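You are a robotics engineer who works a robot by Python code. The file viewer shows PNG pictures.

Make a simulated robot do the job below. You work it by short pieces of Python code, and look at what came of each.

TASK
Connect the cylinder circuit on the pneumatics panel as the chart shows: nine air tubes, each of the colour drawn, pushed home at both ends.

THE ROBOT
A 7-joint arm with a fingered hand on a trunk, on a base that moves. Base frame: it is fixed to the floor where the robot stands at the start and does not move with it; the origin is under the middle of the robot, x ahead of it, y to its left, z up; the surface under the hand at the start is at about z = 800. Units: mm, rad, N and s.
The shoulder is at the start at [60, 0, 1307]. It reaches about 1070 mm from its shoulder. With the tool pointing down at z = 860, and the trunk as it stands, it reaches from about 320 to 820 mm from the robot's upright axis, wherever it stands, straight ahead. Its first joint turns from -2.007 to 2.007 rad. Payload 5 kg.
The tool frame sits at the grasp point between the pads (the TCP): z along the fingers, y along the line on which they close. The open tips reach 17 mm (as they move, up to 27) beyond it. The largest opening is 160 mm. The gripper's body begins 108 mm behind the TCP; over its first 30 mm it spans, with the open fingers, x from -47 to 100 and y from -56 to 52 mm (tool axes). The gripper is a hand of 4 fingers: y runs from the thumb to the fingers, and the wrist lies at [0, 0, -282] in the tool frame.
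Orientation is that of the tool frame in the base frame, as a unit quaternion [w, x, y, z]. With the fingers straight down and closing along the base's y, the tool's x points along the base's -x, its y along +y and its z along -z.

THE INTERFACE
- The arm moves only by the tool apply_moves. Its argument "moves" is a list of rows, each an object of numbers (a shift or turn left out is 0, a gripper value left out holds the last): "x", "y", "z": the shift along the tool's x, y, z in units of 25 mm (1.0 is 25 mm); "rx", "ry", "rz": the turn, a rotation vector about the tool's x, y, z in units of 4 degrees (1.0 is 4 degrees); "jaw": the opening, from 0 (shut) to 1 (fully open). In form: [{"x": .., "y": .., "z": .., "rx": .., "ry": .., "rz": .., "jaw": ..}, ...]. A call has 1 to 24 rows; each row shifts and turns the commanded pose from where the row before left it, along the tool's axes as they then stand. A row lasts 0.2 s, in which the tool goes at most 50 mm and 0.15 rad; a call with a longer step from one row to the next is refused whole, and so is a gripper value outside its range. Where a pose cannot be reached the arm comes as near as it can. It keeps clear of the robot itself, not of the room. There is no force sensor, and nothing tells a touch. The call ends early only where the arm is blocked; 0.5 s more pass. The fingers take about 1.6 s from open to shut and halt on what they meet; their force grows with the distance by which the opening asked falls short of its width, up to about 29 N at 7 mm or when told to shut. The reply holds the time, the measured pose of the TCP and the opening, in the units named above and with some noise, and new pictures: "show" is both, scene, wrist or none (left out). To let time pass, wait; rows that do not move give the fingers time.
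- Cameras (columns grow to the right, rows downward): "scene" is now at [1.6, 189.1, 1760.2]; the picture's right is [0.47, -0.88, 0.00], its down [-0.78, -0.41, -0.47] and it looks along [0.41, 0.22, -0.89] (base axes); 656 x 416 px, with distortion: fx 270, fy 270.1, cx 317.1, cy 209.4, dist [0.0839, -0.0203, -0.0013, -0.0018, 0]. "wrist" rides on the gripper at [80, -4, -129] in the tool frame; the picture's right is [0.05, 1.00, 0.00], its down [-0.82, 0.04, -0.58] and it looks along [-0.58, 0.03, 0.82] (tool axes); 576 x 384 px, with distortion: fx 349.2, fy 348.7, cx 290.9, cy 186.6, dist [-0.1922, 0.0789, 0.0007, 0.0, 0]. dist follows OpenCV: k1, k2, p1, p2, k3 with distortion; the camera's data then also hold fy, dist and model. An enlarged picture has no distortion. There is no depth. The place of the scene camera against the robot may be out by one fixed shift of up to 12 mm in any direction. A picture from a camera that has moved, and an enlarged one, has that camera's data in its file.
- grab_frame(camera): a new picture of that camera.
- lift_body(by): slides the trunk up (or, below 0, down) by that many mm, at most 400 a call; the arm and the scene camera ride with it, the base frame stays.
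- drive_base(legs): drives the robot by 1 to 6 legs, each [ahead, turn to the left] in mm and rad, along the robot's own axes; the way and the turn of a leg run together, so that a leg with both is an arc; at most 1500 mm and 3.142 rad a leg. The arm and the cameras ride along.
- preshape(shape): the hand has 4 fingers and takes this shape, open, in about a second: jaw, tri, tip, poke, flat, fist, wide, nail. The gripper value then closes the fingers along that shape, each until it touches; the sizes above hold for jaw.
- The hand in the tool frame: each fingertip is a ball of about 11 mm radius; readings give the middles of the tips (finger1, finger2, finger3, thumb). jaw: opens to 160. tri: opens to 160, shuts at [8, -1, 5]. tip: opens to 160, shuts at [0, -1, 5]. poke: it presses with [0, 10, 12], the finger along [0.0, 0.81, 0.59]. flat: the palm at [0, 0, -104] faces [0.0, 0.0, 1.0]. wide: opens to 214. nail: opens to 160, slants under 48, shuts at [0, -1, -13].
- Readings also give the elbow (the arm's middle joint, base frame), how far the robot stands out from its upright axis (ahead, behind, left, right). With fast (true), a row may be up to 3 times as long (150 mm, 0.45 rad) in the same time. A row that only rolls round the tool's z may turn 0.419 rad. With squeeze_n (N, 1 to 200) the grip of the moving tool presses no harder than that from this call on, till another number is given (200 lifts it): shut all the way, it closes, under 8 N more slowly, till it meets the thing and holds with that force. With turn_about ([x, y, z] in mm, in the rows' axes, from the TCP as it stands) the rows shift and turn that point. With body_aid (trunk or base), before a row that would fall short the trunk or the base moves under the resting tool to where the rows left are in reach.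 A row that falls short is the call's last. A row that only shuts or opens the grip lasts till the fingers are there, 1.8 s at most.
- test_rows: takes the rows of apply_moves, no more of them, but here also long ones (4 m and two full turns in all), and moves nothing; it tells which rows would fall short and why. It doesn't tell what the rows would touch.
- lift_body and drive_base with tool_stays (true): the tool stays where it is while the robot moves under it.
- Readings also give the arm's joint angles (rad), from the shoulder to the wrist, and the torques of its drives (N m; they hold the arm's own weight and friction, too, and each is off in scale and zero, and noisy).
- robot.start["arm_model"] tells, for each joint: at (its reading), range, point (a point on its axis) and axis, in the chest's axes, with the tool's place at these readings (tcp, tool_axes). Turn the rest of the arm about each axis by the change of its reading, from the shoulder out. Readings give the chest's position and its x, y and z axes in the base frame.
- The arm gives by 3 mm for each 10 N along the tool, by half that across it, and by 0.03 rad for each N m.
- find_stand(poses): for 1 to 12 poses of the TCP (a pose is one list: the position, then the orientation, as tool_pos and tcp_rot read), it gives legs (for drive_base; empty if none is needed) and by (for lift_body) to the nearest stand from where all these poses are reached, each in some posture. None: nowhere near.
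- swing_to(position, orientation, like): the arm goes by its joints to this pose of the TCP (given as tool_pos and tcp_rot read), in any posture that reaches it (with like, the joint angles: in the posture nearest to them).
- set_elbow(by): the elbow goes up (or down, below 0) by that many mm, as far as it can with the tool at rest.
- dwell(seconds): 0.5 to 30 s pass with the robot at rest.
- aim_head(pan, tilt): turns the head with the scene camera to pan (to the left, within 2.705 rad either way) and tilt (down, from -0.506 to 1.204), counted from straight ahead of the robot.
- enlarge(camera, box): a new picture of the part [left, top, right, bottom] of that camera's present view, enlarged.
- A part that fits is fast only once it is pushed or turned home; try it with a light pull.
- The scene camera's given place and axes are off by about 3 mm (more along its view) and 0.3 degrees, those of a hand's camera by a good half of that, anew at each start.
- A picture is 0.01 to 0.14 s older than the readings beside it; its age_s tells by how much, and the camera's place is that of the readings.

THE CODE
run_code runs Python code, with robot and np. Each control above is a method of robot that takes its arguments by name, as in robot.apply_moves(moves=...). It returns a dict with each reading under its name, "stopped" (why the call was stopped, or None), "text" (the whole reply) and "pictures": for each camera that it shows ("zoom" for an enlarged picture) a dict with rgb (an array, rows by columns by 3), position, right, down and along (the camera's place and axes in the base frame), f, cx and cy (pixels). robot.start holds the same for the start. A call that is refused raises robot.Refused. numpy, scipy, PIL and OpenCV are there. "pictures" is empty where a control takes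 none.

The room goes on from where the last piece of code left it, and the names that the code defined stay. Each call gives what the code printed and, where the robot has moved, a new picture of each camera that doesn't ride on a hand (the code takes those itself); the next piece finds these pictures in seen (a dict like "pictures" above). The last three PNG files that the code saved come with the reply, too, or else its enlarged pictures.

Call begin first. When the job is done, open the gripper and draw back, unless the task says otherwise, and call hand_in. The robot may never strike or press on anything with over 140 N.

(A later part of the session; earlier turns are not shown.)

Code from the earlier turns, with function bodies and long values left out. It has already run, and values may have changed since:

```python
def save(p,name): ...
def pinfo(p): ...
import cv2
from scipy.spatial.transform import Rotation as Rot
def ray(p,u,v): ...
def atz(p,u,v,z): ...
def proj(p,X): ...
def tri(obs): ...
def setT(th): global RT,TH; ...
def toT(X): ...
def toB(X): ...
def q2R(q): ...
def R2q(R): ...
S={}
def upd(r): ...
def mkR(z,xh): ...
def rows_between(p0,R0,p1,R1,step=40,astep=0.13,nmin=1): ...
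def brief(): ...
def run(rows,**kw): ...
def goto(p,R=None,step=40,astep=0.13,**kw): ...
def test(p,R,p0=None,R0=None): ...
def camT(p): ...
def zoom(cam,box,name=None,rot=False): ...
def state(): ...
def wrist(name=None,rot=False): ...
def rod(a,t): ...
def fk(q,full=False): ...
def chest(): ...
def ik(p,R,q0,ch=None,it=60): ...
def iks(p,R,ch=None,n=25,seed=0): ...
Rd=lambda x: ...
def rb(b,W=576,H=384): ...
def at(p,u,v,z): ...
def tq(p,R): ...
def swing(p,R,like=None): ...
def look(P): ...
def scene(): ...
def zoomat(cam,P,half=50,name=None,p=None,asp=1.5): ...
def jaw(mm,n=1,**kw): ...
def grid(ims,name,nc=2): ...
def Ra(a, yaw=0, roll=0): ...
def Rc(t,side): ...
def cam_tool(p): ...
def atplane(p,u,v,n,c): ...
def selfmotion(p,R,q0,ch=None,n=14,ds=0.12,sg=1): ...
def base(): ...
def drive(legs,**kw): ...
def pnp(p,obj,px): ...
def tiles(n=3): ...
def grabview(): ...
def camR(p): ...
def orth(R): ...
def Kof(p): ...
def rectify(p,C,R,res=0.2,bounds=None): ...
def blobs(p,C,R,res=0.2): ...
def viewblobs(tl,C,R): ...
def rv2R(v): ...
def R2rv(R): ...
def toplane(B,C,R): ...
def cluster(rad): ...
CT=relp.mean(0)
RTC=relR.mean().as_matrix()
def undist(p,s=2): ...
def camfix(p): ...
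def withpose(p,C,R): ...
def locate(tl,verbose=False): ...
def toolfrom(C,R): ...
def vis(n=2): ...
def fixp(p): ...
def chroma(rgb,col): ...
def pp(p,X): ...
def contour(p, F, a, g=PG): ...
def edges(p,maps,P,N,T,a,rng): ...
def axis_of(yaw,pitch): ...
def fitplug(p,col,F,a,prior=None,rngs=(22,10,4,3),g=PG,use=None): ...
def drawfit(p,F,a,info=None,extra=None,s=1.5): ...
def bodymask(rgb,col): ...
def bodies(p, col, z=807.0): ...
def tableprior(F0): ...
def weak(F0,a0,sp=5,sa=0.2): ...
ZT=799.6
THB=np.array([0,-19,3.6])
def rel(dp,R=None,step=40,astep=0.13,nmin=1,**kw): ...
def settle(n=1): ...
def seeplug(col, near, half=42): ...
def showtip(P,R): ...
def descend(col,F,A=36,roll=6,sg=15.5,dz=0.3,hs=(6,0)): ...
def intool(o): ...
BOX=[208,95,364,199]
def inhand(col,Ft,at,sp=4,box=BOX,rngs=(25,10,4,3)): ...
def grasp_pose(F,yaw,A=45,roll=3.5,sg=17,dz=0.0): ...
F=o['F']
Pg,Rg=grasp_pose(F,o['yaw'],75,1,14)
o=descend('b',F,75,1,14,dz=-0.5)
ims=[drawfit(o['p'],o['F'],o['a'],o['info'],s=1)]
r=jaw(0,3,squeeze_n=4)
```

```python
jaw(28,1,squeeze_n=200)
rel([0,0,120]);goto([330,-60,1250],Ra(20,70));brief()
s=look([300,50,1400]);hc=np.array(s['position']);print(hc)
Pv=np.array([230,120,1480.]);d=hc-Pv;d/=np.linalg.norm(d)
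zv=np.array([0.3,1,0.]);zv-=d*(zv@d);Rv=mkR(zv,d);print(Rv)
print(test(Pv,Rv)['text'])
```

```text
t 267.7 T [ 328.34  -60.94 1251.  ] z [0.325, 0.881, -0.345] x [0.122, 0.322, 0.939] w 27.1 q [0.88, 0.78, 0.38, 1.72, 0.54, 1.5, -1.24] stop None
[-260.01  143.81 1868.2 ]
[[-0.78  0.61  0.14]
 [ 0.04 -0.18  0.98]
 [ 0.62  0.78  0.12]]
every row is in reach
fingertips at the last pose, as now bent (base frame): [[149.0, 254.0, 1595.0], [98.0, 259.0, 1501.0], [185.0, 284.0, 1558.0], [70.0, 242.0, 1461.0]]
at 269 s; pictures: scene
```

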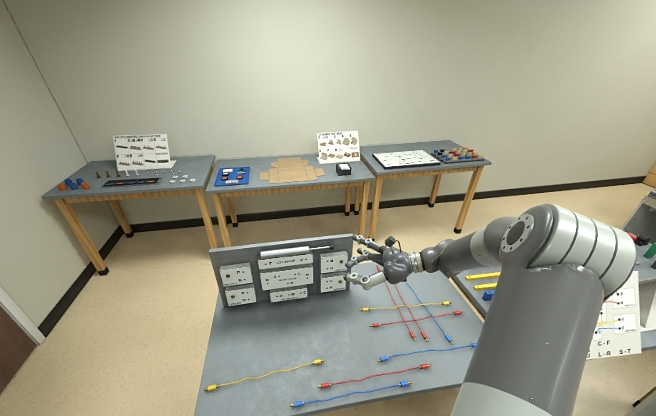

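```python
goto(Pv,Rv);brief();s=look(Pv);ims=[]
def prof(half=24):
    z=zoomat('scene',S['p']+S['R']@np.array([0,0,-10]),half);im=cv2.resize(z['rgb'],None,fx=1.3,fy=1.3,interpolation=cv2.INTER_CUBIC)
    for t in (S['r']['fingertips'][1],S['r']['fingertips'][3]):
        u=pp(z,S['p']+S['R']@np.array(t))[0]*1.3;cv2.circle(im,(int(u[0]),int(u[1])),2,(255,0,0),-1)
    print(z['f']*1.3/np.linalg.norm(S['p']-z['position']),S['r']['width'],S['r']['fingertips']);return im
jaw(28,2);ims.append(prof());jaw(12,4);ims.append(prof())
upd(robot.preshape(shape='nail'));jaw(28,3);ims.append(prof());jaw(12,4);ims.append(prof())
grid(ims,'a.png')
```

```text
t 271.1 T [ 233.71  118.91 1478.9 ] z [0.141, 0.983, 0.12] x [-0.785, 0.037, 0.618] w 27.1 q [1.17, 0.56, 0.96, 2.07, 0.72, 1.71, -2.2] stop None
4.874679193584228 27.1 [[29.9, 124.6, -15.3], [0.1, 25.4, 7.3], [-30.1, 124.8, -14.8], [0.3, -27.3, 4.5]]
4.874196384216024 11.7 [[29.5, 121.4, -11.4], [-1.3, 15.9, 6.1], [-30.1, 124.8, -14.8], [0.1, -19.1, 4.2]]
4.874196384216024 29.6 [[29.5, 124.9, -14.2], [0.0, 25.7, -12.4], [-30.1, 124.8, -14.8], [0.3, -28.1, -13.0]]
4.874298784478424 11.4 [[29.5, 124.9, -14.2], [-0.4, 16.2, -12.3], [-29.9, 123.8, -13.8], [0.7, -19.9, -14.3]]
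at 280 s; pictures: scene, a.png
```

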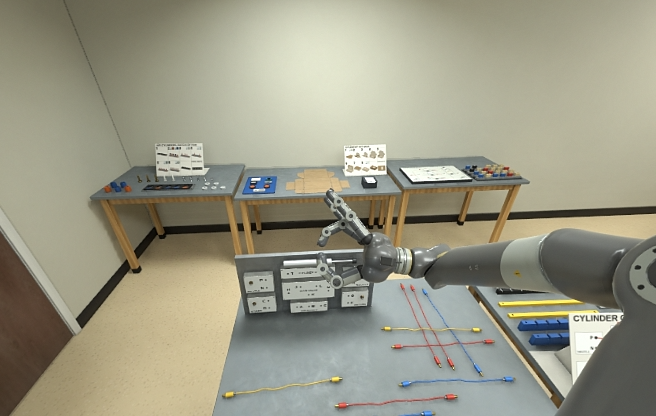

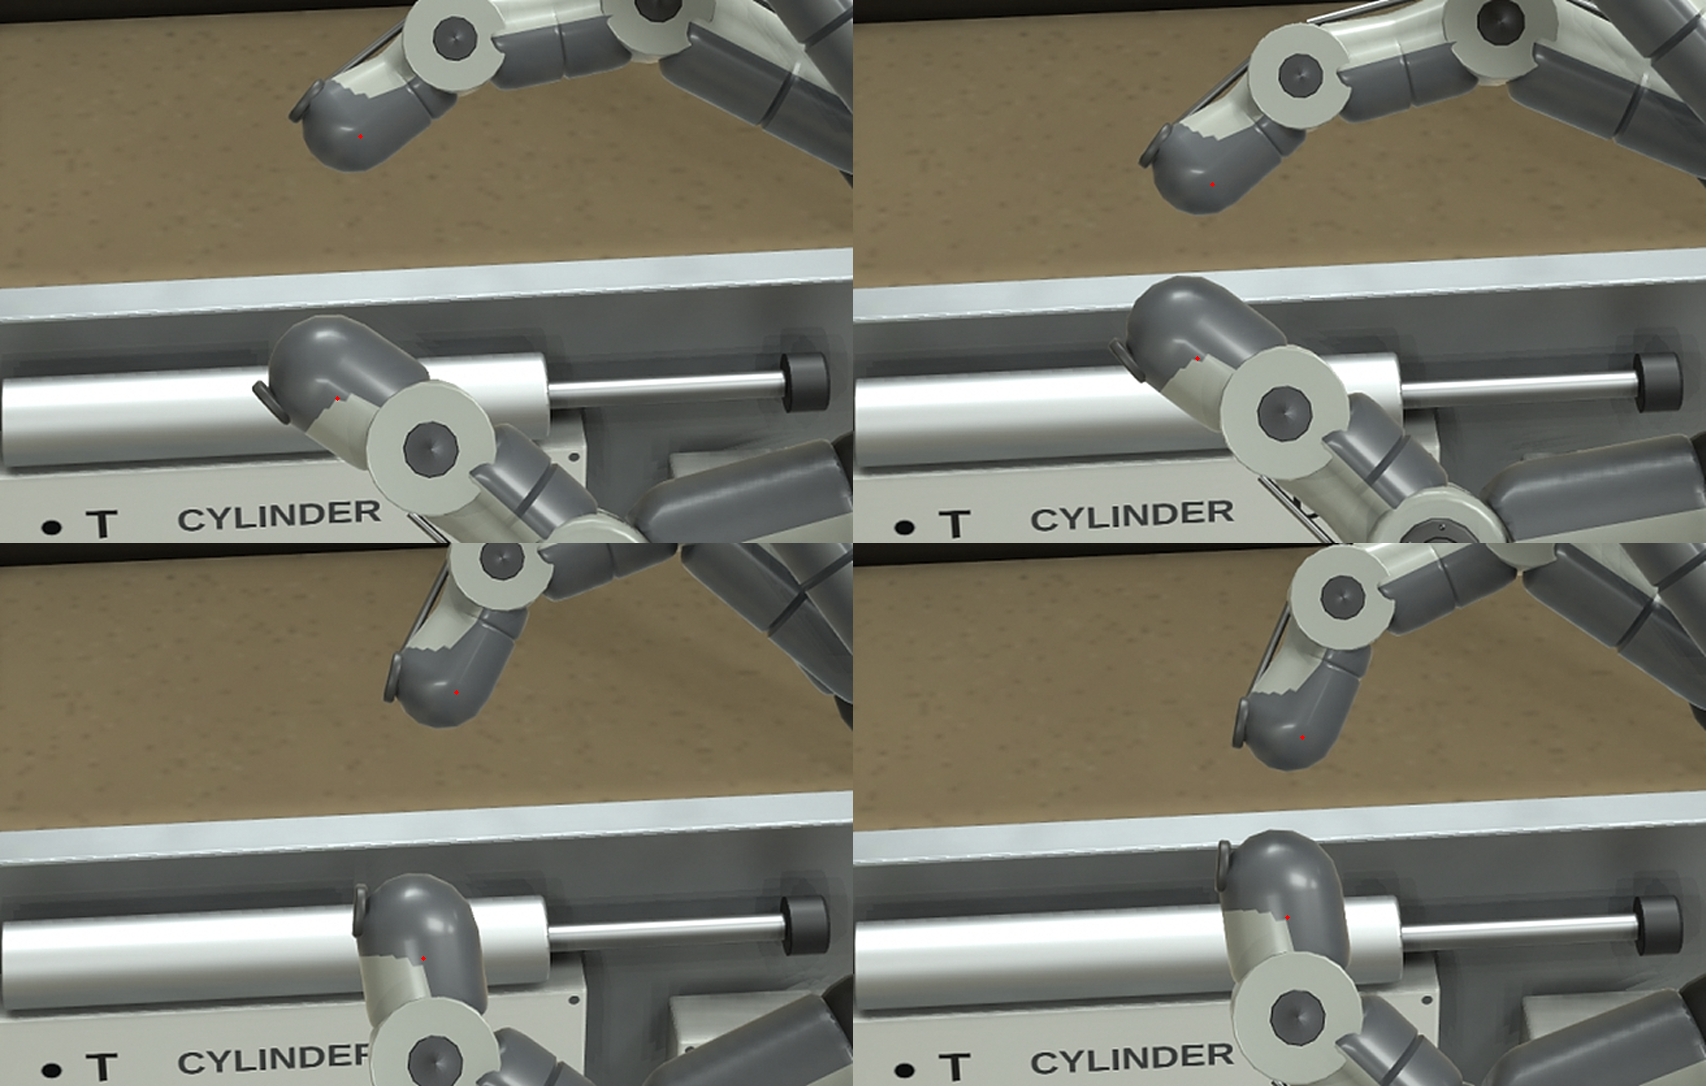

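```python
upd(robot.preshape(shape='tip'));jaw(28,1,squeeze_n=200)
goto([330,-60,1250],Ra(20,70));goto([300,-200,950],Ra(60,95))
Pg,Rg=grasp_pose(np.array([285,-195,806.6]),99,75,0,14)
goto(Pg+[0,0,28],Rg);settle();brief()
S['yaw']=99
o=descend('b',np.array([285,-195,806.6]),75,0,14,dz=1.5);print(S['r']['fingertips'],S['p'])
print('before',intool(o));ims=[drawfit(o['p'],o['F'],o['a'],o['info'],s=1)]
r=jaw(15,2);r=jaw(8.5,4);print(r['width'],r['fingertips'],S['p'])
ims.append(zoom('wrist',BOX)['rgb'])
rel([0,0,20],step=5);settle();brief();print(S['r']['fingertips'])
ims.append(zoom('wrist',BOX)['rgb']);look(S['p']);ims.append(zoomat('scene',S['p'],20)['rgb']);grid(ims,'a.png')
```

```text
t 290.5 T [ 289.6  -212.06  842.6 ] z [-0.037, 0.25, -0.968] x [-0.14, 0.957, 0.252] w 28.0 q [0.51, 1.28, 0.01, 1.35, 0.1, 0.8, -1.11] stop None
plug [ 282.41 -195.13  807.08] 98.1 85 move [ -2.33   6.39 -19.02]
plug [ 282.24 -194.44  808.43] 97.9 85 move [ 1.05 -1.77 -5.22]
left over [-0.25  0.54 -0.81]
[[30.2, 124.4, -15.0], [0.1, 24.6, 6.2], [-30.2, 124.4, -14.9], [0.3, -26.8, 4.7]] [ 286.05 -207.51  819.6 ]
before (array([12.38, -0.4 , 14.62]), array([ 0.97, -0.02,  0.23]))
9.2 [[30.7, 110.2, -2.4], [0.1, 9.4, 4.5], [-29.7, 104.7, -0.9], [0.0, -13.9, 1.7]] [ 286.19 -207.64  821.8 ]
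t 297.5 T [ 284.76 -206.99  839.3 ] z [-0.033, 0.266, -0.964] x [-0.115, 0.957, 0.268] w 9.1 q [0.52, 1.29, 0.02, 1.36, 0.11, 0.79, -1.09] stop None
[[29.5, 123.3, -14.4], [0.8, 14.3, 5.9], [-30.3, 124.5, -14.9], [-0.2, -17.6, 4.2]]
at 299 s; pictures: scene, a.png
```

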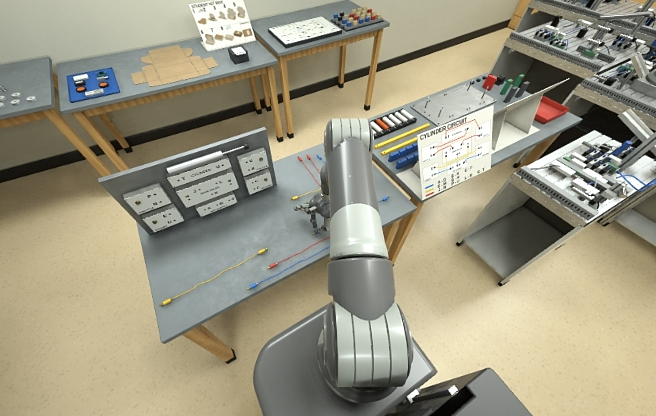

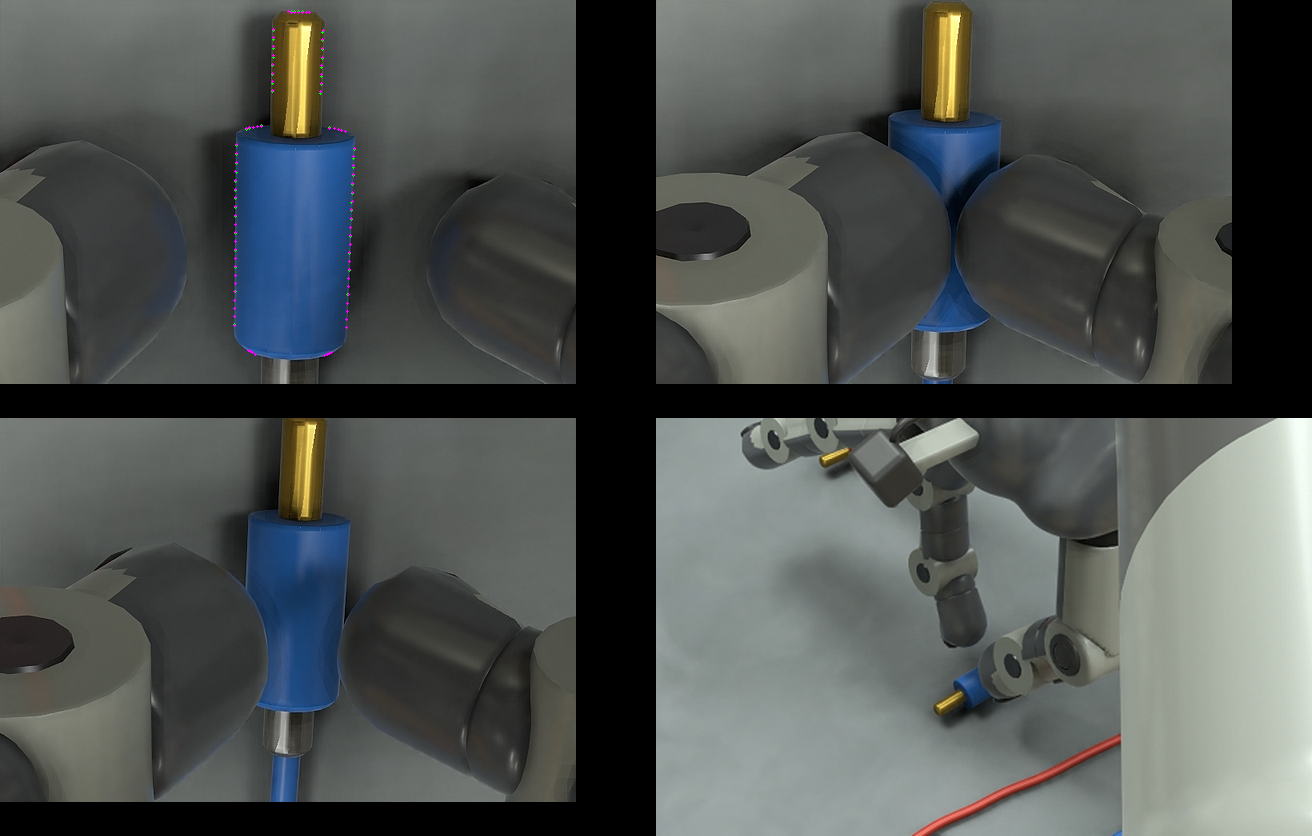

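```python
jaw(28,1);rel([0,0,25]);upd(robot.preshape(shape='nail'));jaw(25,3,squeeze_n=200);print(S['r']['fingertips'])
F=np.array([282.4,-194.5,806.6])
def nail_pose(F,yaw,A=90,roll=0,sg=14,dz=0):
    R=Ra(A,yaw,roll);a=axis_of(np.radians(yaw),0);c=F-sg*a
    P=c-R@np.array([0,0,-13]);P[2]=F[2]-7+13+dz-(R@np.array([0,0,-13]))[2];return P,R
gp_tip=grasp_pose;grasp_pose=nail_pose
Pg,Rg=nail_pose(F,98);goto(Pg+[0,0,28],Rg);settle();brief()
o=descend('b',F,90,0,14,dz=-1);print(S['r']['fingertips'],S['p'])
BOXN=[208,110,364,235-21]
print('before',intool(o));ims=[drawfit(o['p'],o['F'],o['a'],o['info'],s=1)]
r=jaw(0,2,squeeze_n=5);print(r['width'],r['fingertips'],S['p'])
ims.append(zoom('wrist',BOXN)['rgb'])
rel([0,0,24],step=8);settle();brief();print(S['r']['fingertips'])
ims.append(zoom('wrist',BOXN)['rgb']);ims.append(zoomat('scene',S['p'],20)['rgb']);grid(ims,'a.png')
```

```text
[[29.5, 123.3, -14.4], [0.0, 22.2, -12.2], [-30.1, 124.6, -15.2], [0.7, -24.9, -14.2]]
t 306.1 T [ 283.04 -208.67  827.3 ] z [0.001, -0.002, -1.0] x [-0.149, 0.989, -0.002] w 24.0 q [0.31, 1.24, -0.11, 1.52, 0.16, 0.45, -0.85] stop None
plug [ 282.63 -195.72  809.54] 96.4 72 move [  3.43   2.64 -20.29]
plug [ 283.19 -193.94  808.7 ] 96.4 77 move [-0.07  0.92 -4.77]
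left over [ 0.06 -1.08  0.45]
[[30.1, 125.0, -14.8], [-0.3, 22.8, -12.5], [-29.9, 123.9, -15.7], [0.7, -24.9, -14.2]] [ 287.53 -205.33  801.1 ]
before (array([12.93, -0.05, -8.43]), array([ 1.  , -0.  , -0.04]))
7.2 [[30.2, 111.8, -7.0], [-0.3, 11.8, -11.9], [-29.9, 113.0, -6.3], [-0.7, -18.8, -13.8]] [ 288.34 -204.17  802.6 ]
t 312.6 T [ 287.09 -204.93  825.5 ] z [0.002, 0.001, -1.0] x [-0.111, 0.994, 0.001] w 7.1 q [0.3, 1.25, -0.11, 1.51, 0.17, 0.47, -0.82] stop None
[[29.8, 101.0, 1.8], [-0.3, 11.8, -11.9], [-29.2, 99.1, 1.3], [-0.7, -18.8, -13.8]]
at 313 s; pictures: scene, a.png
```

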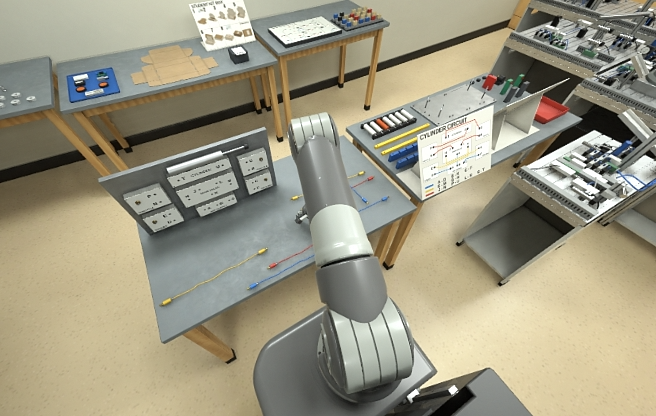

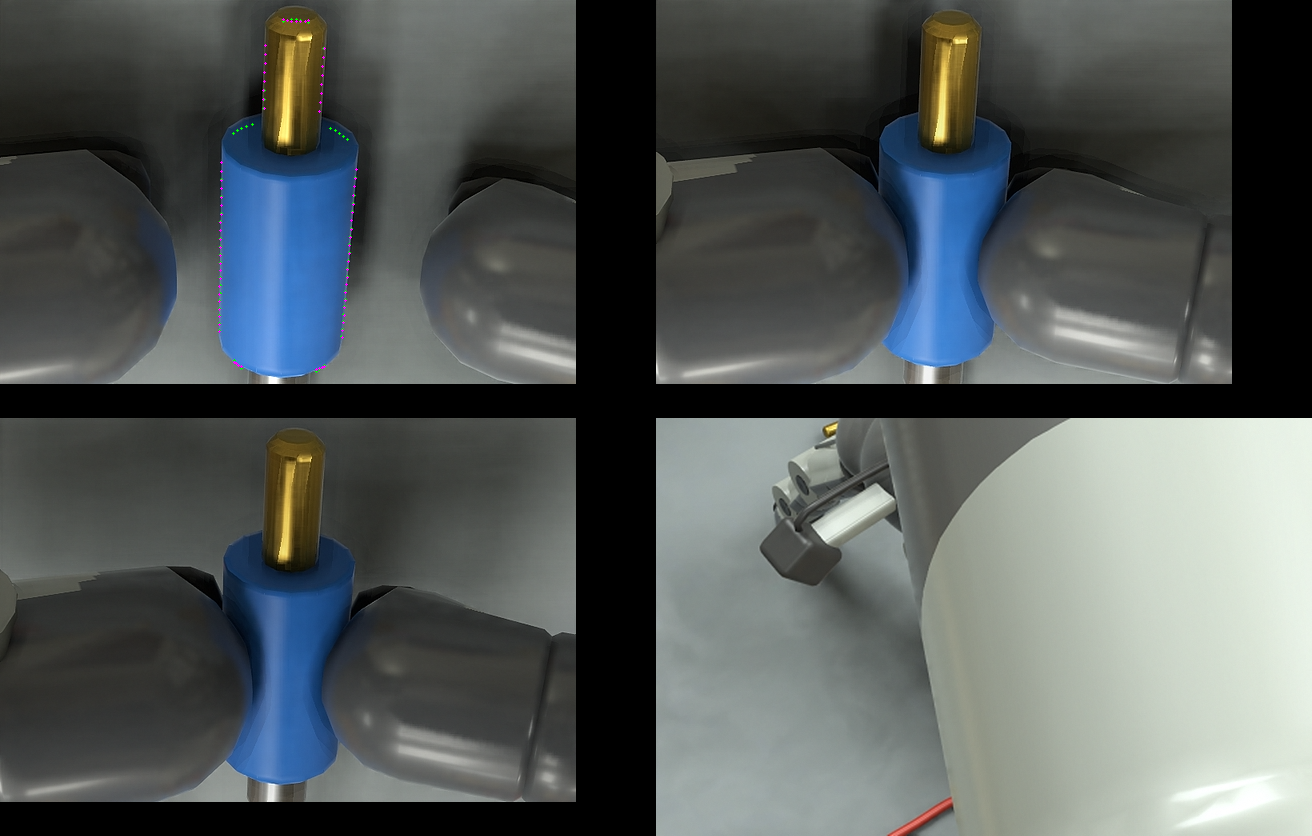

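```python
z0=zoom('wrist',BOXN)
rel([0,-40,120],step=15);r=upd(robot.dwell(seconds=8));print(r['width'],r['fingertips'])
z1=zoom('wrist',BOXN)
Ft,at=np.array([13.,0,-3.5]),np.array([1.,0,0])
for z_ in(z0,z1):
    q=withpose(z_,CT,RTC);F_,a_,info=fitplug(q,'b',Ft,at,weak(Ft,at,4,0.15),rngs=(25,10,4,3));print(F_,a_,info['n'])
r=upd(robot.set_elbow(by=-150));brief()
s=look([285,-350,880])
grid([z0['rgb'],drawfit(q,F_,a_,info,s=1),wrist()['rgb'],zoomat('scene',[285,-350,880],55)['rgb']],'a.png')
```

```text
5.2 [[29.3, 100.0, 1.5], [-0.3, 11.8, -11.9], [-29.2, 99.1, 1.3], [-0.5, -18.3, -13.2]]
[13.87 -0.55 -8.91] [1.   0.01 0.  ] 48
[13.52 -0.68 -4.  ] [1.   0.03 0.03] 36
t 325.4 T [ 286.2  -246.91  944.5 ] z [-0.001, 0.002, -1.0] x [-0.111, 0.994, 0.002] w 5.5 q [-0.28, 1.45, -1.11, 1.61, 1.09, 1.31, -1.75] stop None
at 327 s; pictures: scene, a.png
```

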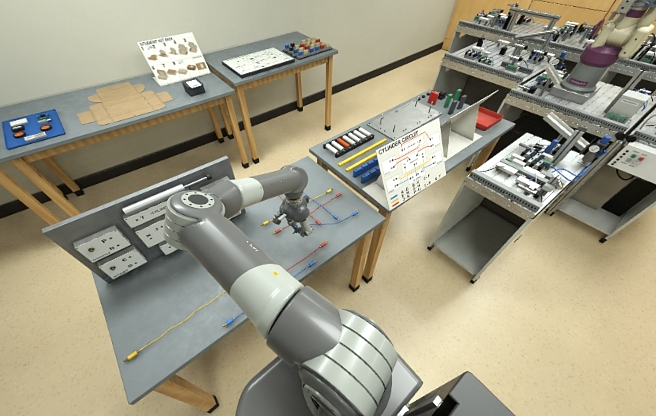

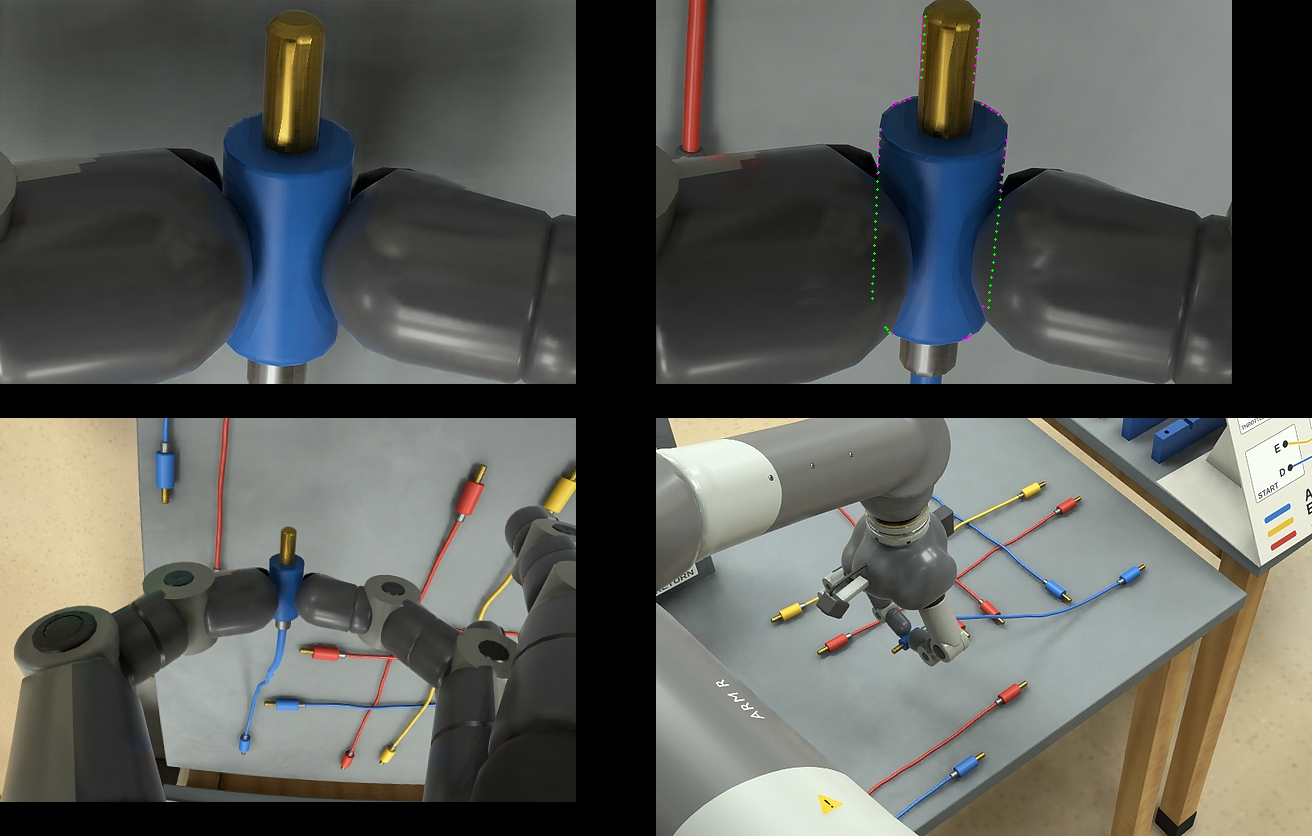

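```python
run([dict(x=0)],squeeze_n=3)
upd(robot.set_elbow(by=200))
goto([286,-480,1180],Ra(90,90),step=25);goto([286,-520,1240],Ra(90,90),step=20);brief()
ims=[zoomat('scene',[286,-520,1000],70)['rgb']]
goto([400,-130,1240],Ra(90,90),step=20);r=upd(robot.dwell(seconds=1));brief()
ims.append(zoomat('scene',[400,-130,1000],70)['rgb']);ims.append(wrist()['rgb']);ims.append(zoom('wrist',BOXN)['rgb']);grid(ims,'a.png')
```

```text
t 333.9 T [ 286.08 -519.03 1239.1 ] z [-0.001, 0.002, -1.0] x [-0.001, 1.0, 0.002] w 4.4 q [0.66, 1.02, -0.37, 0.74, -0.2, 1.71, -1.43] stop None
t 340.6 T [ 398.6  -131.04 1239.7 ] z [-0.002, -0.001, -1.0] x [-0.001, 1.0, -0.001] w 5.9 q [-0.01, 0.71, -0.36, 1.3, -0.14, 1.38, -0.76] stop None
at 342 s; pictures: scene, a.png
```

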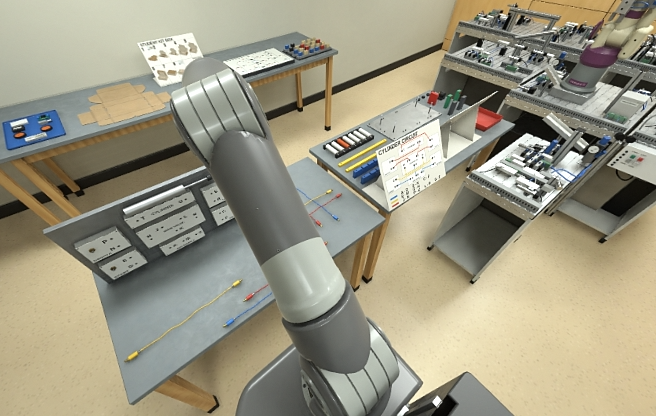

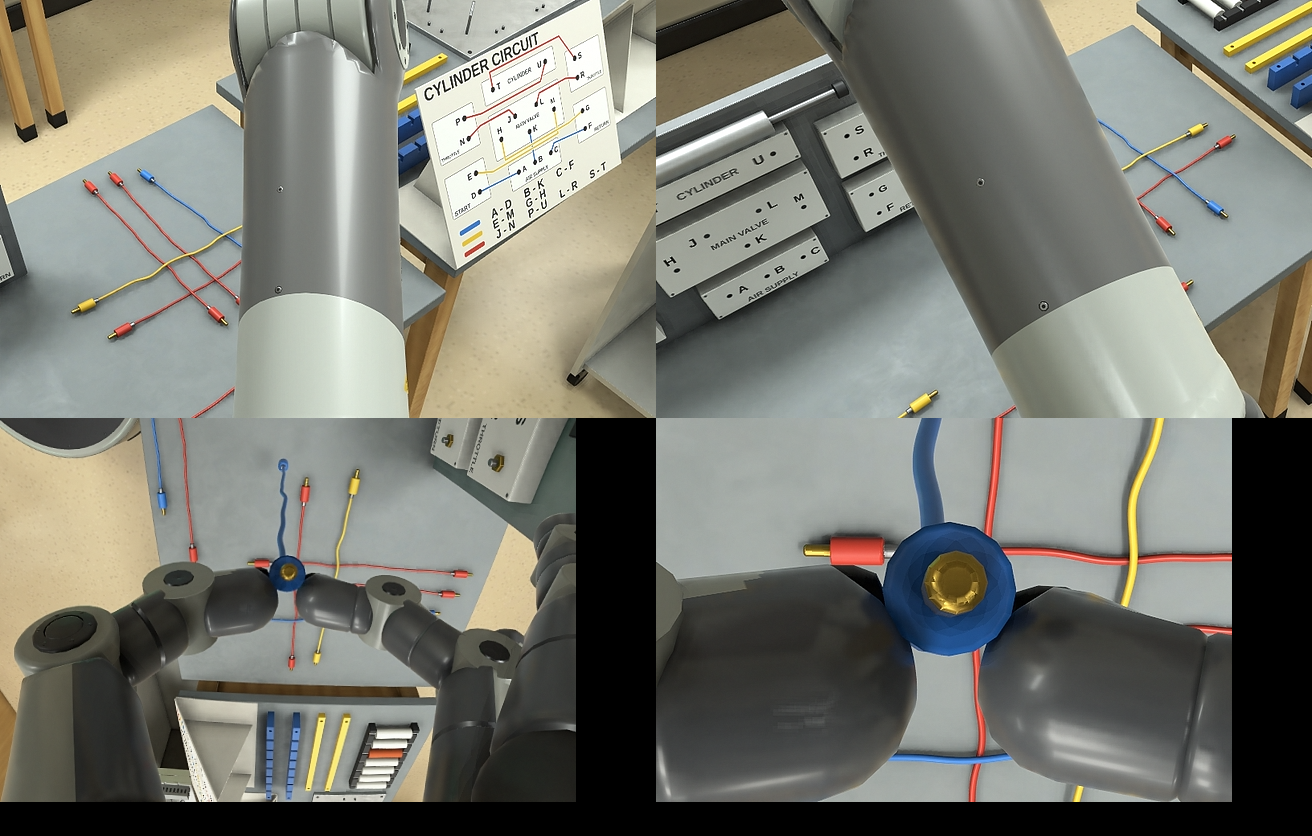

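```python
goto([400,-110,1190],Ra(90,90),step=15);goto([400,60,1020],Ra(90,90),step=20);brief()
ims=[zoom('wrist',BOXN)['rgb']]
goto([400,230,870],Ra(90,90),step=20);brief();ims.append(zoom('wrist',BOXN)['rgb'])
goto([400,265,835],Ra(90,90),step=15);brief();ims.append(zoom('wrist',BOXN)['rgb']);ims.append(wrist()['rgb']);grid(ims,'a.png')
s=look([400,200,850])
```

```text
t 347.0 T [ 399.64   60.73 1019.5 ] z [-0.007, -0.003, -1.0] x [-0.001, 1.0, -0.003] w 5.9 q [-0.27, 0.99, -0.28, 1.41, 0.09, 0.93, -0.37] stop None
t 349.8 T [399.67 230.61 870.3 ] z [0.006, 0.002, -1.0] x [0.001, 1.0, 0.002] w 5.9 q [-0.47, 1.35, -0.25, 1.08, 0.15, 0.86, -0.08] stop None
t 351.0 T [402.59 265.1  835.4 ] z [0.003, 0.003, -1.0] x [0.001, 1.0, 0.003] w 5.9 q [-0.5, 1.48, -0.26, 0.92, 0.13, 0.91, -0.02] stop None
at 353 s; pictures: scene, a.png
```

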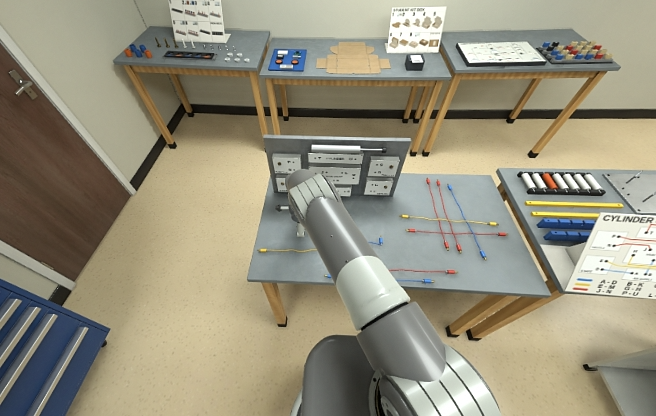

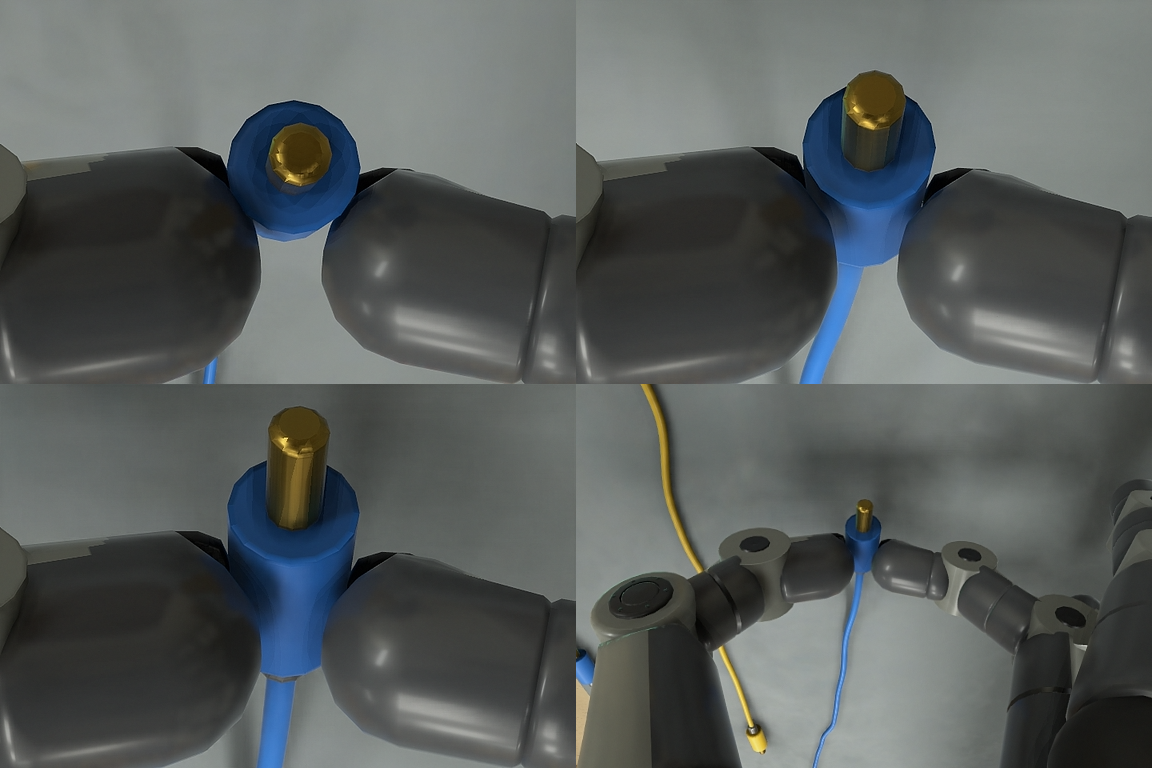

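```python
ims=[]
for sq in (8,15,29):
    r=run([dict(jaw=0)]+[dict(x=0)]*10,squeeze_n=sq);print(sq,r['width'],r['fingertips'],r['time']);ims.append(zoom('wrist',BOXN)['rgb'])
r=upd(robot.dwell(seconds=5));print(r['width'],r['fingertips']);ims.append(zoom('wrist',BOXN)['rgb'])
grid(ims,'a.png')
```

```text
8 4.9 [[29.7, 94.6, 5.0], [-0.6, 11.5, -10.8], [-30.1, 94.9, 3.8], [0.5, -16.9, -13.8]] 354.8
15 3.6 [[29.6, 93.5, 3.8], [-0.6, 11.5, -10.8], [-30.1, 94.9, 3.8], [0.5, -16.9, -13.8]] 357.1
29 0.4 [[30.0, 94.2, 5.1], [0.0, 8.5, -13.5], [-30.1, 94.9, 3.8], [0.5, -18.3, -11.1]] 359.4
0.0 [[30.0, 94.2, 5.1], [-0.3, 7.7, -10.2], [-30.1, 94.9, 3.8], [-0.3, -8.9, -16.7]]
at 364 s; pictures: scene, a.png
```

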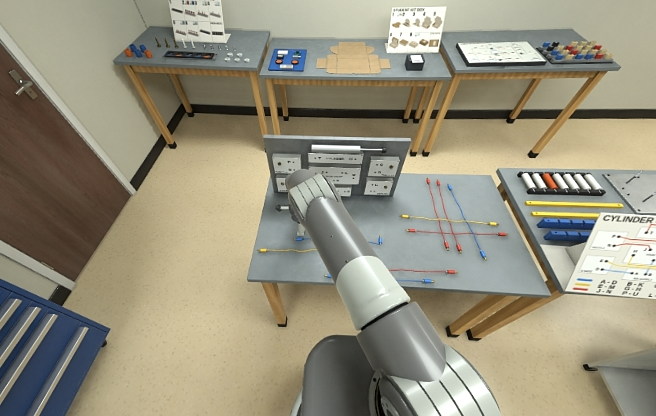

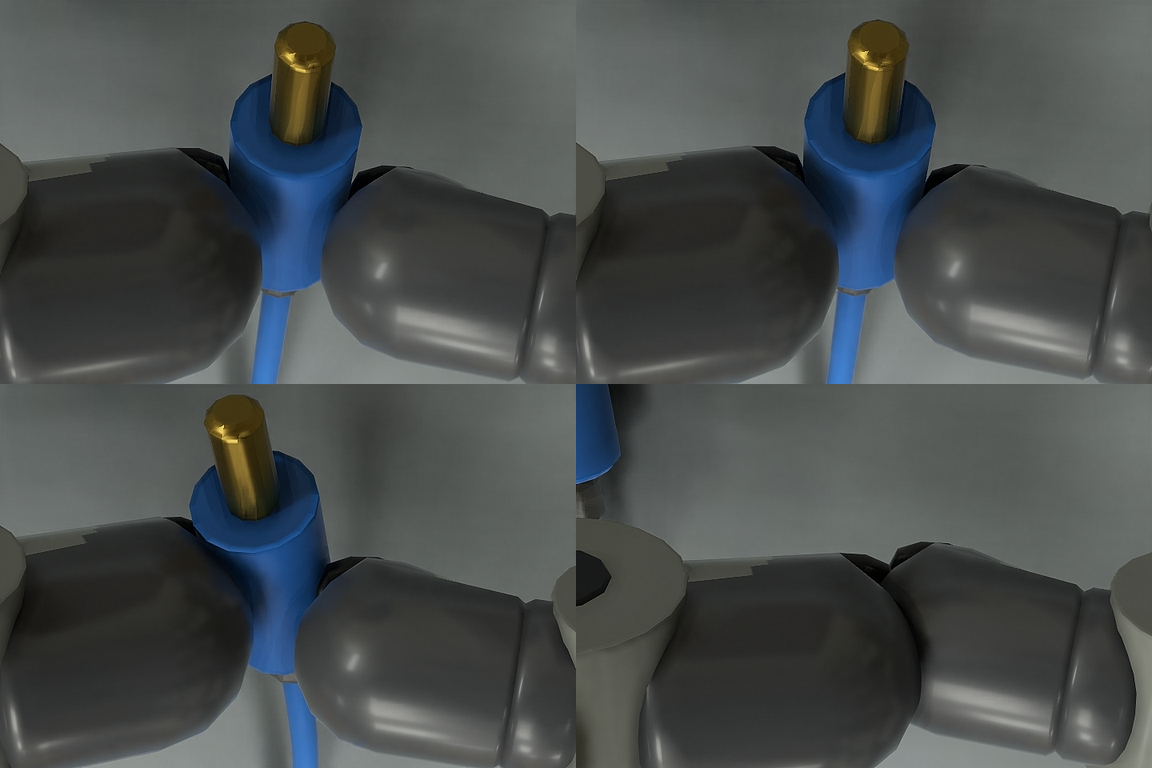

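```python
jaw(25,2,squeeze_n=10)
goto([400,200,1000],Ra(90,90));goto([380,60,1050],Ra(70,0));brief()
w=fixp(wrist('a.png'))
for c,a_ in bodies(w,'b',ZT+7): print(c,round(np.degrees(np.arctan2(a_[1],a_[0]))))
def Rb(A,yaw=0,roll=0):
    # camera behind the plug: plug heading yaw, tool z A deg below it; roll>0 lifts the finger (left) side
    a=np.radians(A);R=mkR([np.cos(a),0,-np.sin(a)],[-np.sin(a),0,-np.cos(a)])
    return Rot.from_euler('z',yaw,degrees=True).as_matrix()@Rot.from_euler('x',roll,degrees=True).as_matrix()@R
for P,R_ in (([575,-49,870],Rb(65)),([575,310,870],Rb(65)),([575,215,1066],Rb(65)),([400,-100,815],Rb(70,-90)),([400,260,815],Rb(70,90)),([380,100,815],Rb(70,180))):
    print(P);sol=iks(P,R_,n=30)
    for sg_ in(1,-1):
        ss=[s_ for s_ in sol if s_[0][5]*sg_>0]
        for q,el,m in sorted(ss,key=lambda t:-t[2])[:2]: print('  ',np.round(q,2).tolist(),el,round(m,2))
```

```text
t 370.3 T [ 380.6    61.14 1054.7 ] z [0.333, -0.005, -0.943] x [0.943, -0.006, 0.333] w 26.0 q [-0.52, 0.81, -0.52, 1.86, 0.9, 0.41, 0.76] stop None
[358.73 283.33 806.6 ] 98
[367.06 -81.02 806.6 ] -4
[189.3  135.47 806.6 ] 92
[575, -49, 870]
   [0.43, 1.61, 0.82, 0.89, -1.49, 0.67, -1.23] [ 125.79 -125.4  1328.44] 0.86
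   [0.47, 1.66, 0.94, 0.89, -1.66, 0.74, -1.23] [ 119.86 -135.9  1313.97] 0.86
   [-0.15, 1.53, -0.54, 0.89, -1.92, -0.57, 1.06] [ 148.34   47.52 1353.72] 0.86
   [-0.18, 1.54, -0.6, 0.89, -1.84, -0.6, 1.04] [ 147.28   54.64 1349.1 ] 0.86
[575, 310, 870]
[575, 215, 1066]
   [-0.08, 1.19, 0.46, 0.97, -1.03, 0.82, -1.06] [ 131.94   53.94 1479.96] 0.94
   [0.07, 1.3, 0.84, 0.97, -1.51, 1.0, -0.99] [ 143.05    9.61 1447.78] 0.94
   [-0.61, 1.27, -0.74, 0.97, -2.11, -0.83, 1.73] [  85.54  202.76 1458.16] 0.75
   [0.09, 1.32, 0.9, 0.97, 2.12, -1.04, 2.71] [ 144.37    3.71 1441.09] 0.29
[400, -100, 815]
   [0.08, 1.43, 0.11, 1.13, -0.96, 0.82, 0.33] [ 149.74  -20.69 1385.01] 1.1
   [0.29, 1.49, 0.46, 1.13, -1.47, 1.02, 0.44] [ 140.25  -84.71 1366.2 ] 1.1
   [0.48, 1.64, 0.84, 1.13, 1.9, -1.31, -2.02] [ 117.56 -143.12 1318.19] 0.96
   [0.59, 1.8, 1.13, 1.13, 1.7, -1.54, -1.97] [  93.93 -168.89 1267.08] 0.91
[400, 260, 815]
   [-0.6, 1.61, -0.72, 1.03, 1.18, 1.15, 2.33] [  93.34  204.47 1325.44] 0.67
   [-0.58, 1.59, -0.67, 1.03, 1.13, 1.11, 2.35] [  97.85  198.15 1331.91] 0.66
   [-0.64, 1.65, -0.82, 1.03, -1.22, -1.21, -0.17] [  85.44  214.18 1313.41] 0.99
   [-0.49, 1.53, -0.47, 1.03, -1.66, -0.98, -0.2] [ 112.48  173.22 1350.53] 0.99
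[380, 100, 815]
   [-0.31, 1.8, -0.82, 0.47, 0.44, 1.67, 1.0] [ 123.47   94.7  1257.35] 0.44
   [-0.29, 1.77, -0.68, 0.47, 0.3, 1.63, 1.04] [ 126.45   89.22 1262.89] 0.44
   [-0.21, 1.73, -0.32, 0.47, -2.28, -1.57, -1.08] [ 132.48   72.71 1272.4 ] 0.44
   [-0.32, 1.8, -0.86, 0.47, -1.65, -1.68, -1.14] [ 122.74   95.82 1255.89] 0.44
at 370 s; pictures: scene, a.png
```

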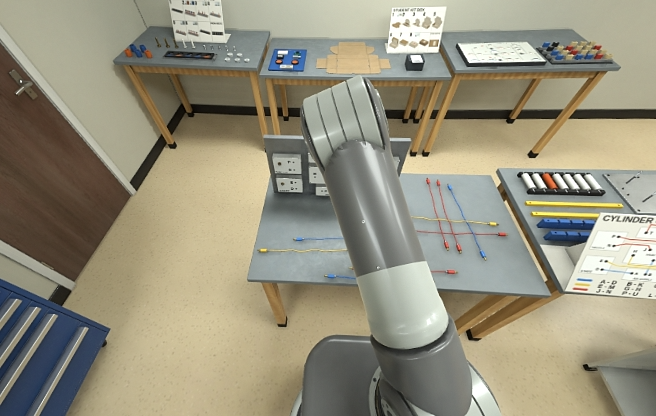

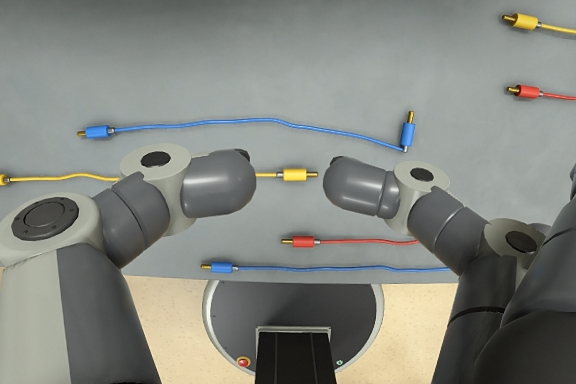

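```python
drive([[110,0]]);upd(robot.preshape(shape='tip'));jaw(24,1,squeeze_n=200)
grasp_pose=gp_tip
F=np.array([380,-82,806.6]);Pg,Rg=grasp_pose(F,-4,42,5,15)
goto(Pg+[0,0,90],Rg);goto(Pg+[0,0,28],Rg,step=20);settle();brief()
S['yaw']=-4
o=descend('b',F,42,5,15,dz=0.3);print(S['r']['fingertips'],S['p'])
Ft,at=intool(o);print('before',Ft,at);ims=[drawfit(o['p'],o['F'],o['a'],o['info'],s=1)]
def report(Ft,at,pinch=np.array([0,0,4.9])):
    d=pinch-Ft;s_=d@at;off=d-s_*at
    return dict(A=round(float(np.degrees(np.arctan2(at[0],at[2]))),1),yaw=round(float(np.degrees(np.arcsin(at[1]))),1),sg=round(float(-s_),1),off=round(float(np.linalg.norm(off[[0,2]])),1),y=round(float(-off[1]),1))
print(report(Ft,at))
r=jaw(0,1,squeeze_n=1.5);print(r['time'],r['width'],r['fingertips'],S['p'])
def chk(col='b',box=BOX,pinch=np.array([0,0,4.9])):
    global Ft,at
    Ft,at,info,q=inhand(col,Ft,at,box=box);print('t',S['r']['time'],report(Ft,at,pinch),info['n'],S['r']['width'],S['r']['fingertips'][0]);return drawfit(q,Ft,at,info,s=1)
ims.append(chk())
rel([0,0,24],step=8);ims.append(chk());upd(robot.dwell(seconds=3));ims.append(chk());grid(ims,'a.png')
```

```text
base [-183.45    7.91] 0.004 None
t 380.1 T [360.87 -81.05 843.9 ] z [0.733, -0.135, -0.666] x [0.672, -0.007, 0.741] w 23.8 q [0.64, 1.44, 0.33, 2.14, 0.33, -1.4, 1.37] stop None
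plug [380.7  -82.52 806.58] -4.2 85 move [  1.47   0.71 -20.05]
plug [380.31 -83.24 807.02] -4.1 85 move [ 0.78 -0.47 -6.17]
left over [ 0.12 -1.07 -2.  ]
[[30.2, 124.4, -14.4], [0.1, 21.8, 5.6], [-30.1, 124.9, -15.0], [0.1, -24.0, 3.1]] [362.67 -79.85 820.6 ]
before [ 4.09 -0.1  21.65] [ 0.66 -0.03  0.75]
{'A': 41.6, 'yaw': -1.7, 'sg': 15.2, 'off': 8.1, 'y': 0.4}
383.5 4.5 [[29.4, 121.9, -13.3], [0.3, 11.9, 6.5], [-30.0, 123.1, -13.4], [-0.3, -16.6, 3.3]] [363.17 -80.19 820.4 ]
t 383.5 {'A': 41.0, 'yaw': -2.8, 'sg': 14.8, 'off': 7.5, 'y': -0.5} 50 4.5 [29.4, 121.9, -13.3]
t 384.6 {'A': 43.6, 'yaw': -1.8, 'sg': 13.7, 'off': 30.6, 'y': -1.9} 28 0.1 [30.0, 124.2, -13.9]
t 387.6 {'A': 43.5, 'yaw': -1.8, 'sg': 13.9, 'off': 30.8, 'y': -2.0} 29 0.1 [29.7, 117.9, -9.1]
at 388 s; pictures: scene, a.png
```

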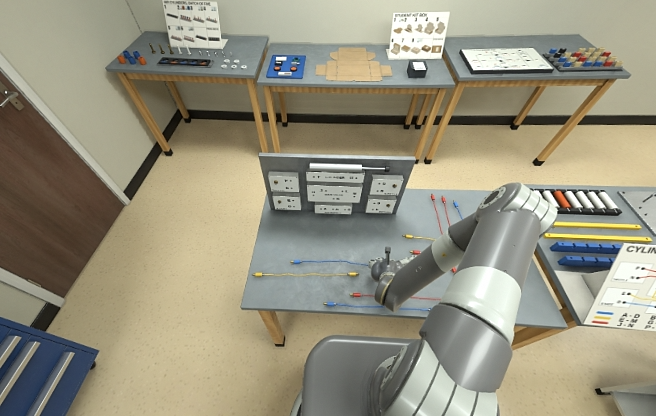

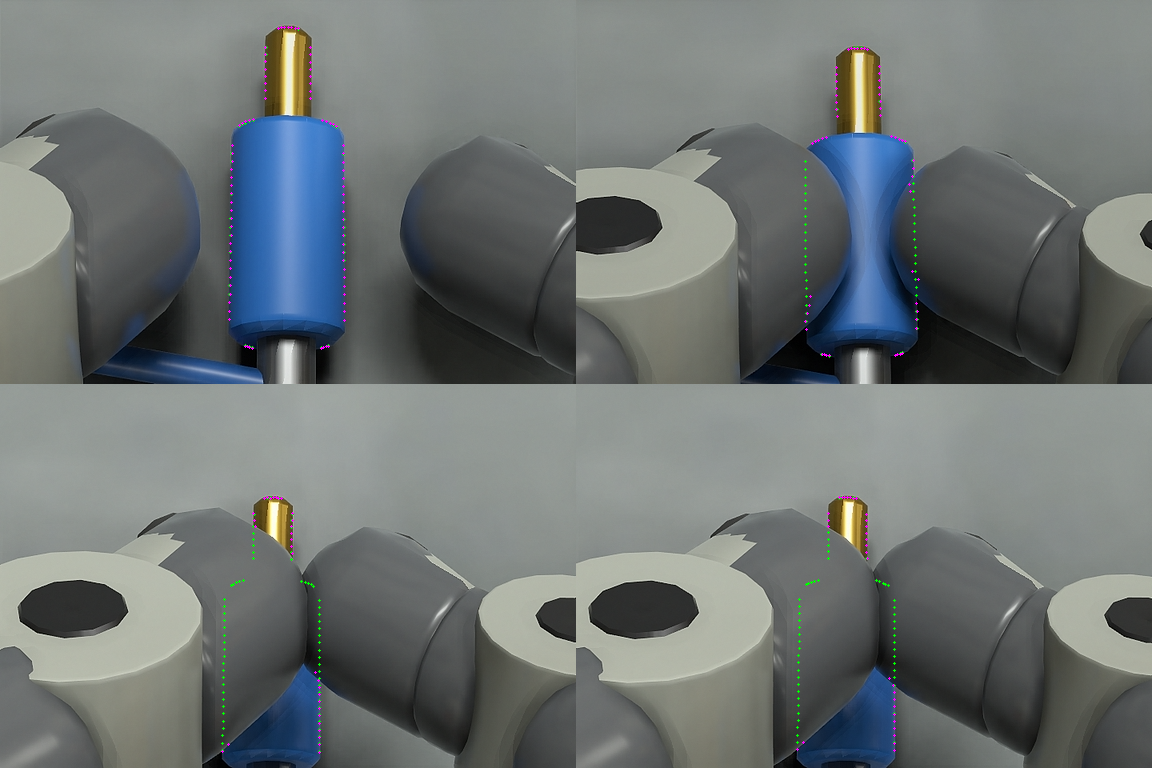

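```python
jaw(25,1,squeeze_n=200);rel([0,0,20]);upd(robot.preshape(shape='nail'));jaw(24,2)
NP=np.array([0,0,-13.])
def nail_pose(F,yaw,A=40,roll=8,sg=24,dz=0):
    R=Ra(A,yaw,roll) if A>0 else Rb(-A,yaw,roll);a=axis_of(np.radians(yaw),0);c=F-sg*a
    P=c-R@NP
    low=min((R@np.array([x_,y_,-0.7]))[2] for x_ in(-5,5) for y_ in(-12,12))
    P[2]=F[2]-7+dz-low;return P,R
grasp_pose=nail_pose
F=np.array([380.3,-83,806.6]);Pg,Rg=grasp_pose(F,-4,40,8,23);print(Pg,showtip(Pg,Rg))
goto(Pg+[0,0,25],Rg,step=20);settle();brief()
o=descend('b',F,40,8,23,dz=-0.5);print(S['r']['fingertips'],S['p'])
BOXN=[202,100,376,216]
Ft,at=intool(o);print('before',report(Ft,at,NP));ims=[drawfit(o['p'],o['F'],o['a'],o['info'],s=1)]
r=jaw(0,1,squeeze_n=4);print(r['time'],r['width'],r['fingertips'],S['p'])
ims.append(chk('b',BOXN,NP))
rel([0,0,24],step=8);ims.append(chk('b',BOXN,NP));upd(robot.dwell(seconds=3));ims.append(chk('b',BOXN,NP));grid(ims,'a.png');print(S['r']['fingertips'])
```

```text
[367.21 -83.25 804.62] {'f1': [366.7, -201.8, 854.2], 'f3': [327.8, -205.4, 808.7], 'f2': [370.2, -108.8, 804.2], 'th': [371.8, -57.1, 798.6]}
t 395.0 T [367.84 -84.27 830.5 ] z [0.759, -0.144, -0.635] x [0.647, 0.056, 0.76] w 23.2 q [0.63, 1.49, 0.32, 2.09, 0.32, -1.45, 1.34] stop None
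plug [379.1  -82.57 807.38] -4.2 85 move [ -1.56   0.93 -17.42]
plug [378.77 -83.31 808.34] -4.1 84 move [ 0.77 -1.15 -6.25]
left over [-0.47 -0.97 -2.43]
[[30.7, 124.3, -14.1], [0.0, 21.5, -11.3], [-30.8, 124.5, -15.1], [0.7, -25.7, -14.6]] [367.01 -82.67 808.3 ]
before {'A': 39.9, 'yaw': -0.0, 'sg': 22.6, 'off': 8.2, 'y': -0.2}
400.3 8.2 [[30.1, 112.9, -5.2], [0.0, 11.8, -12.3], [-30.0, 117.8, -8.8], [0.2, -18.9, -13.4]] [367.94 -83.14 808.9 ]
t 400.3 {'A': 43.2, 'yaw': -6.9, 'sg': 22.9, 'off': 18.1, 'y': -1.1} 22 8.2 [30.1, 112.9, -5.2]
t 401.5 {'A': 43.4, 'yaw': -5.4, 'sg': 20.5, 'off': 9.1, 'y': -0.9} 56 6.3 [29.9, 108.7, -2.9]
t 405.5 {'A': 43.4, 'yaw': -5.3, 'sg': 20.5, 'off': 9.1, 'y': -1.0} 56 6.2 [30.2, 109.9, -3.7]
[[30.2, 109.9, -3.7], [0.0, 11.8, -12.3], [-29.3, 110.8, -4.1], [-0.3, -17.8, -14.2]]
at 406 s; pictures: scene, a.png
```

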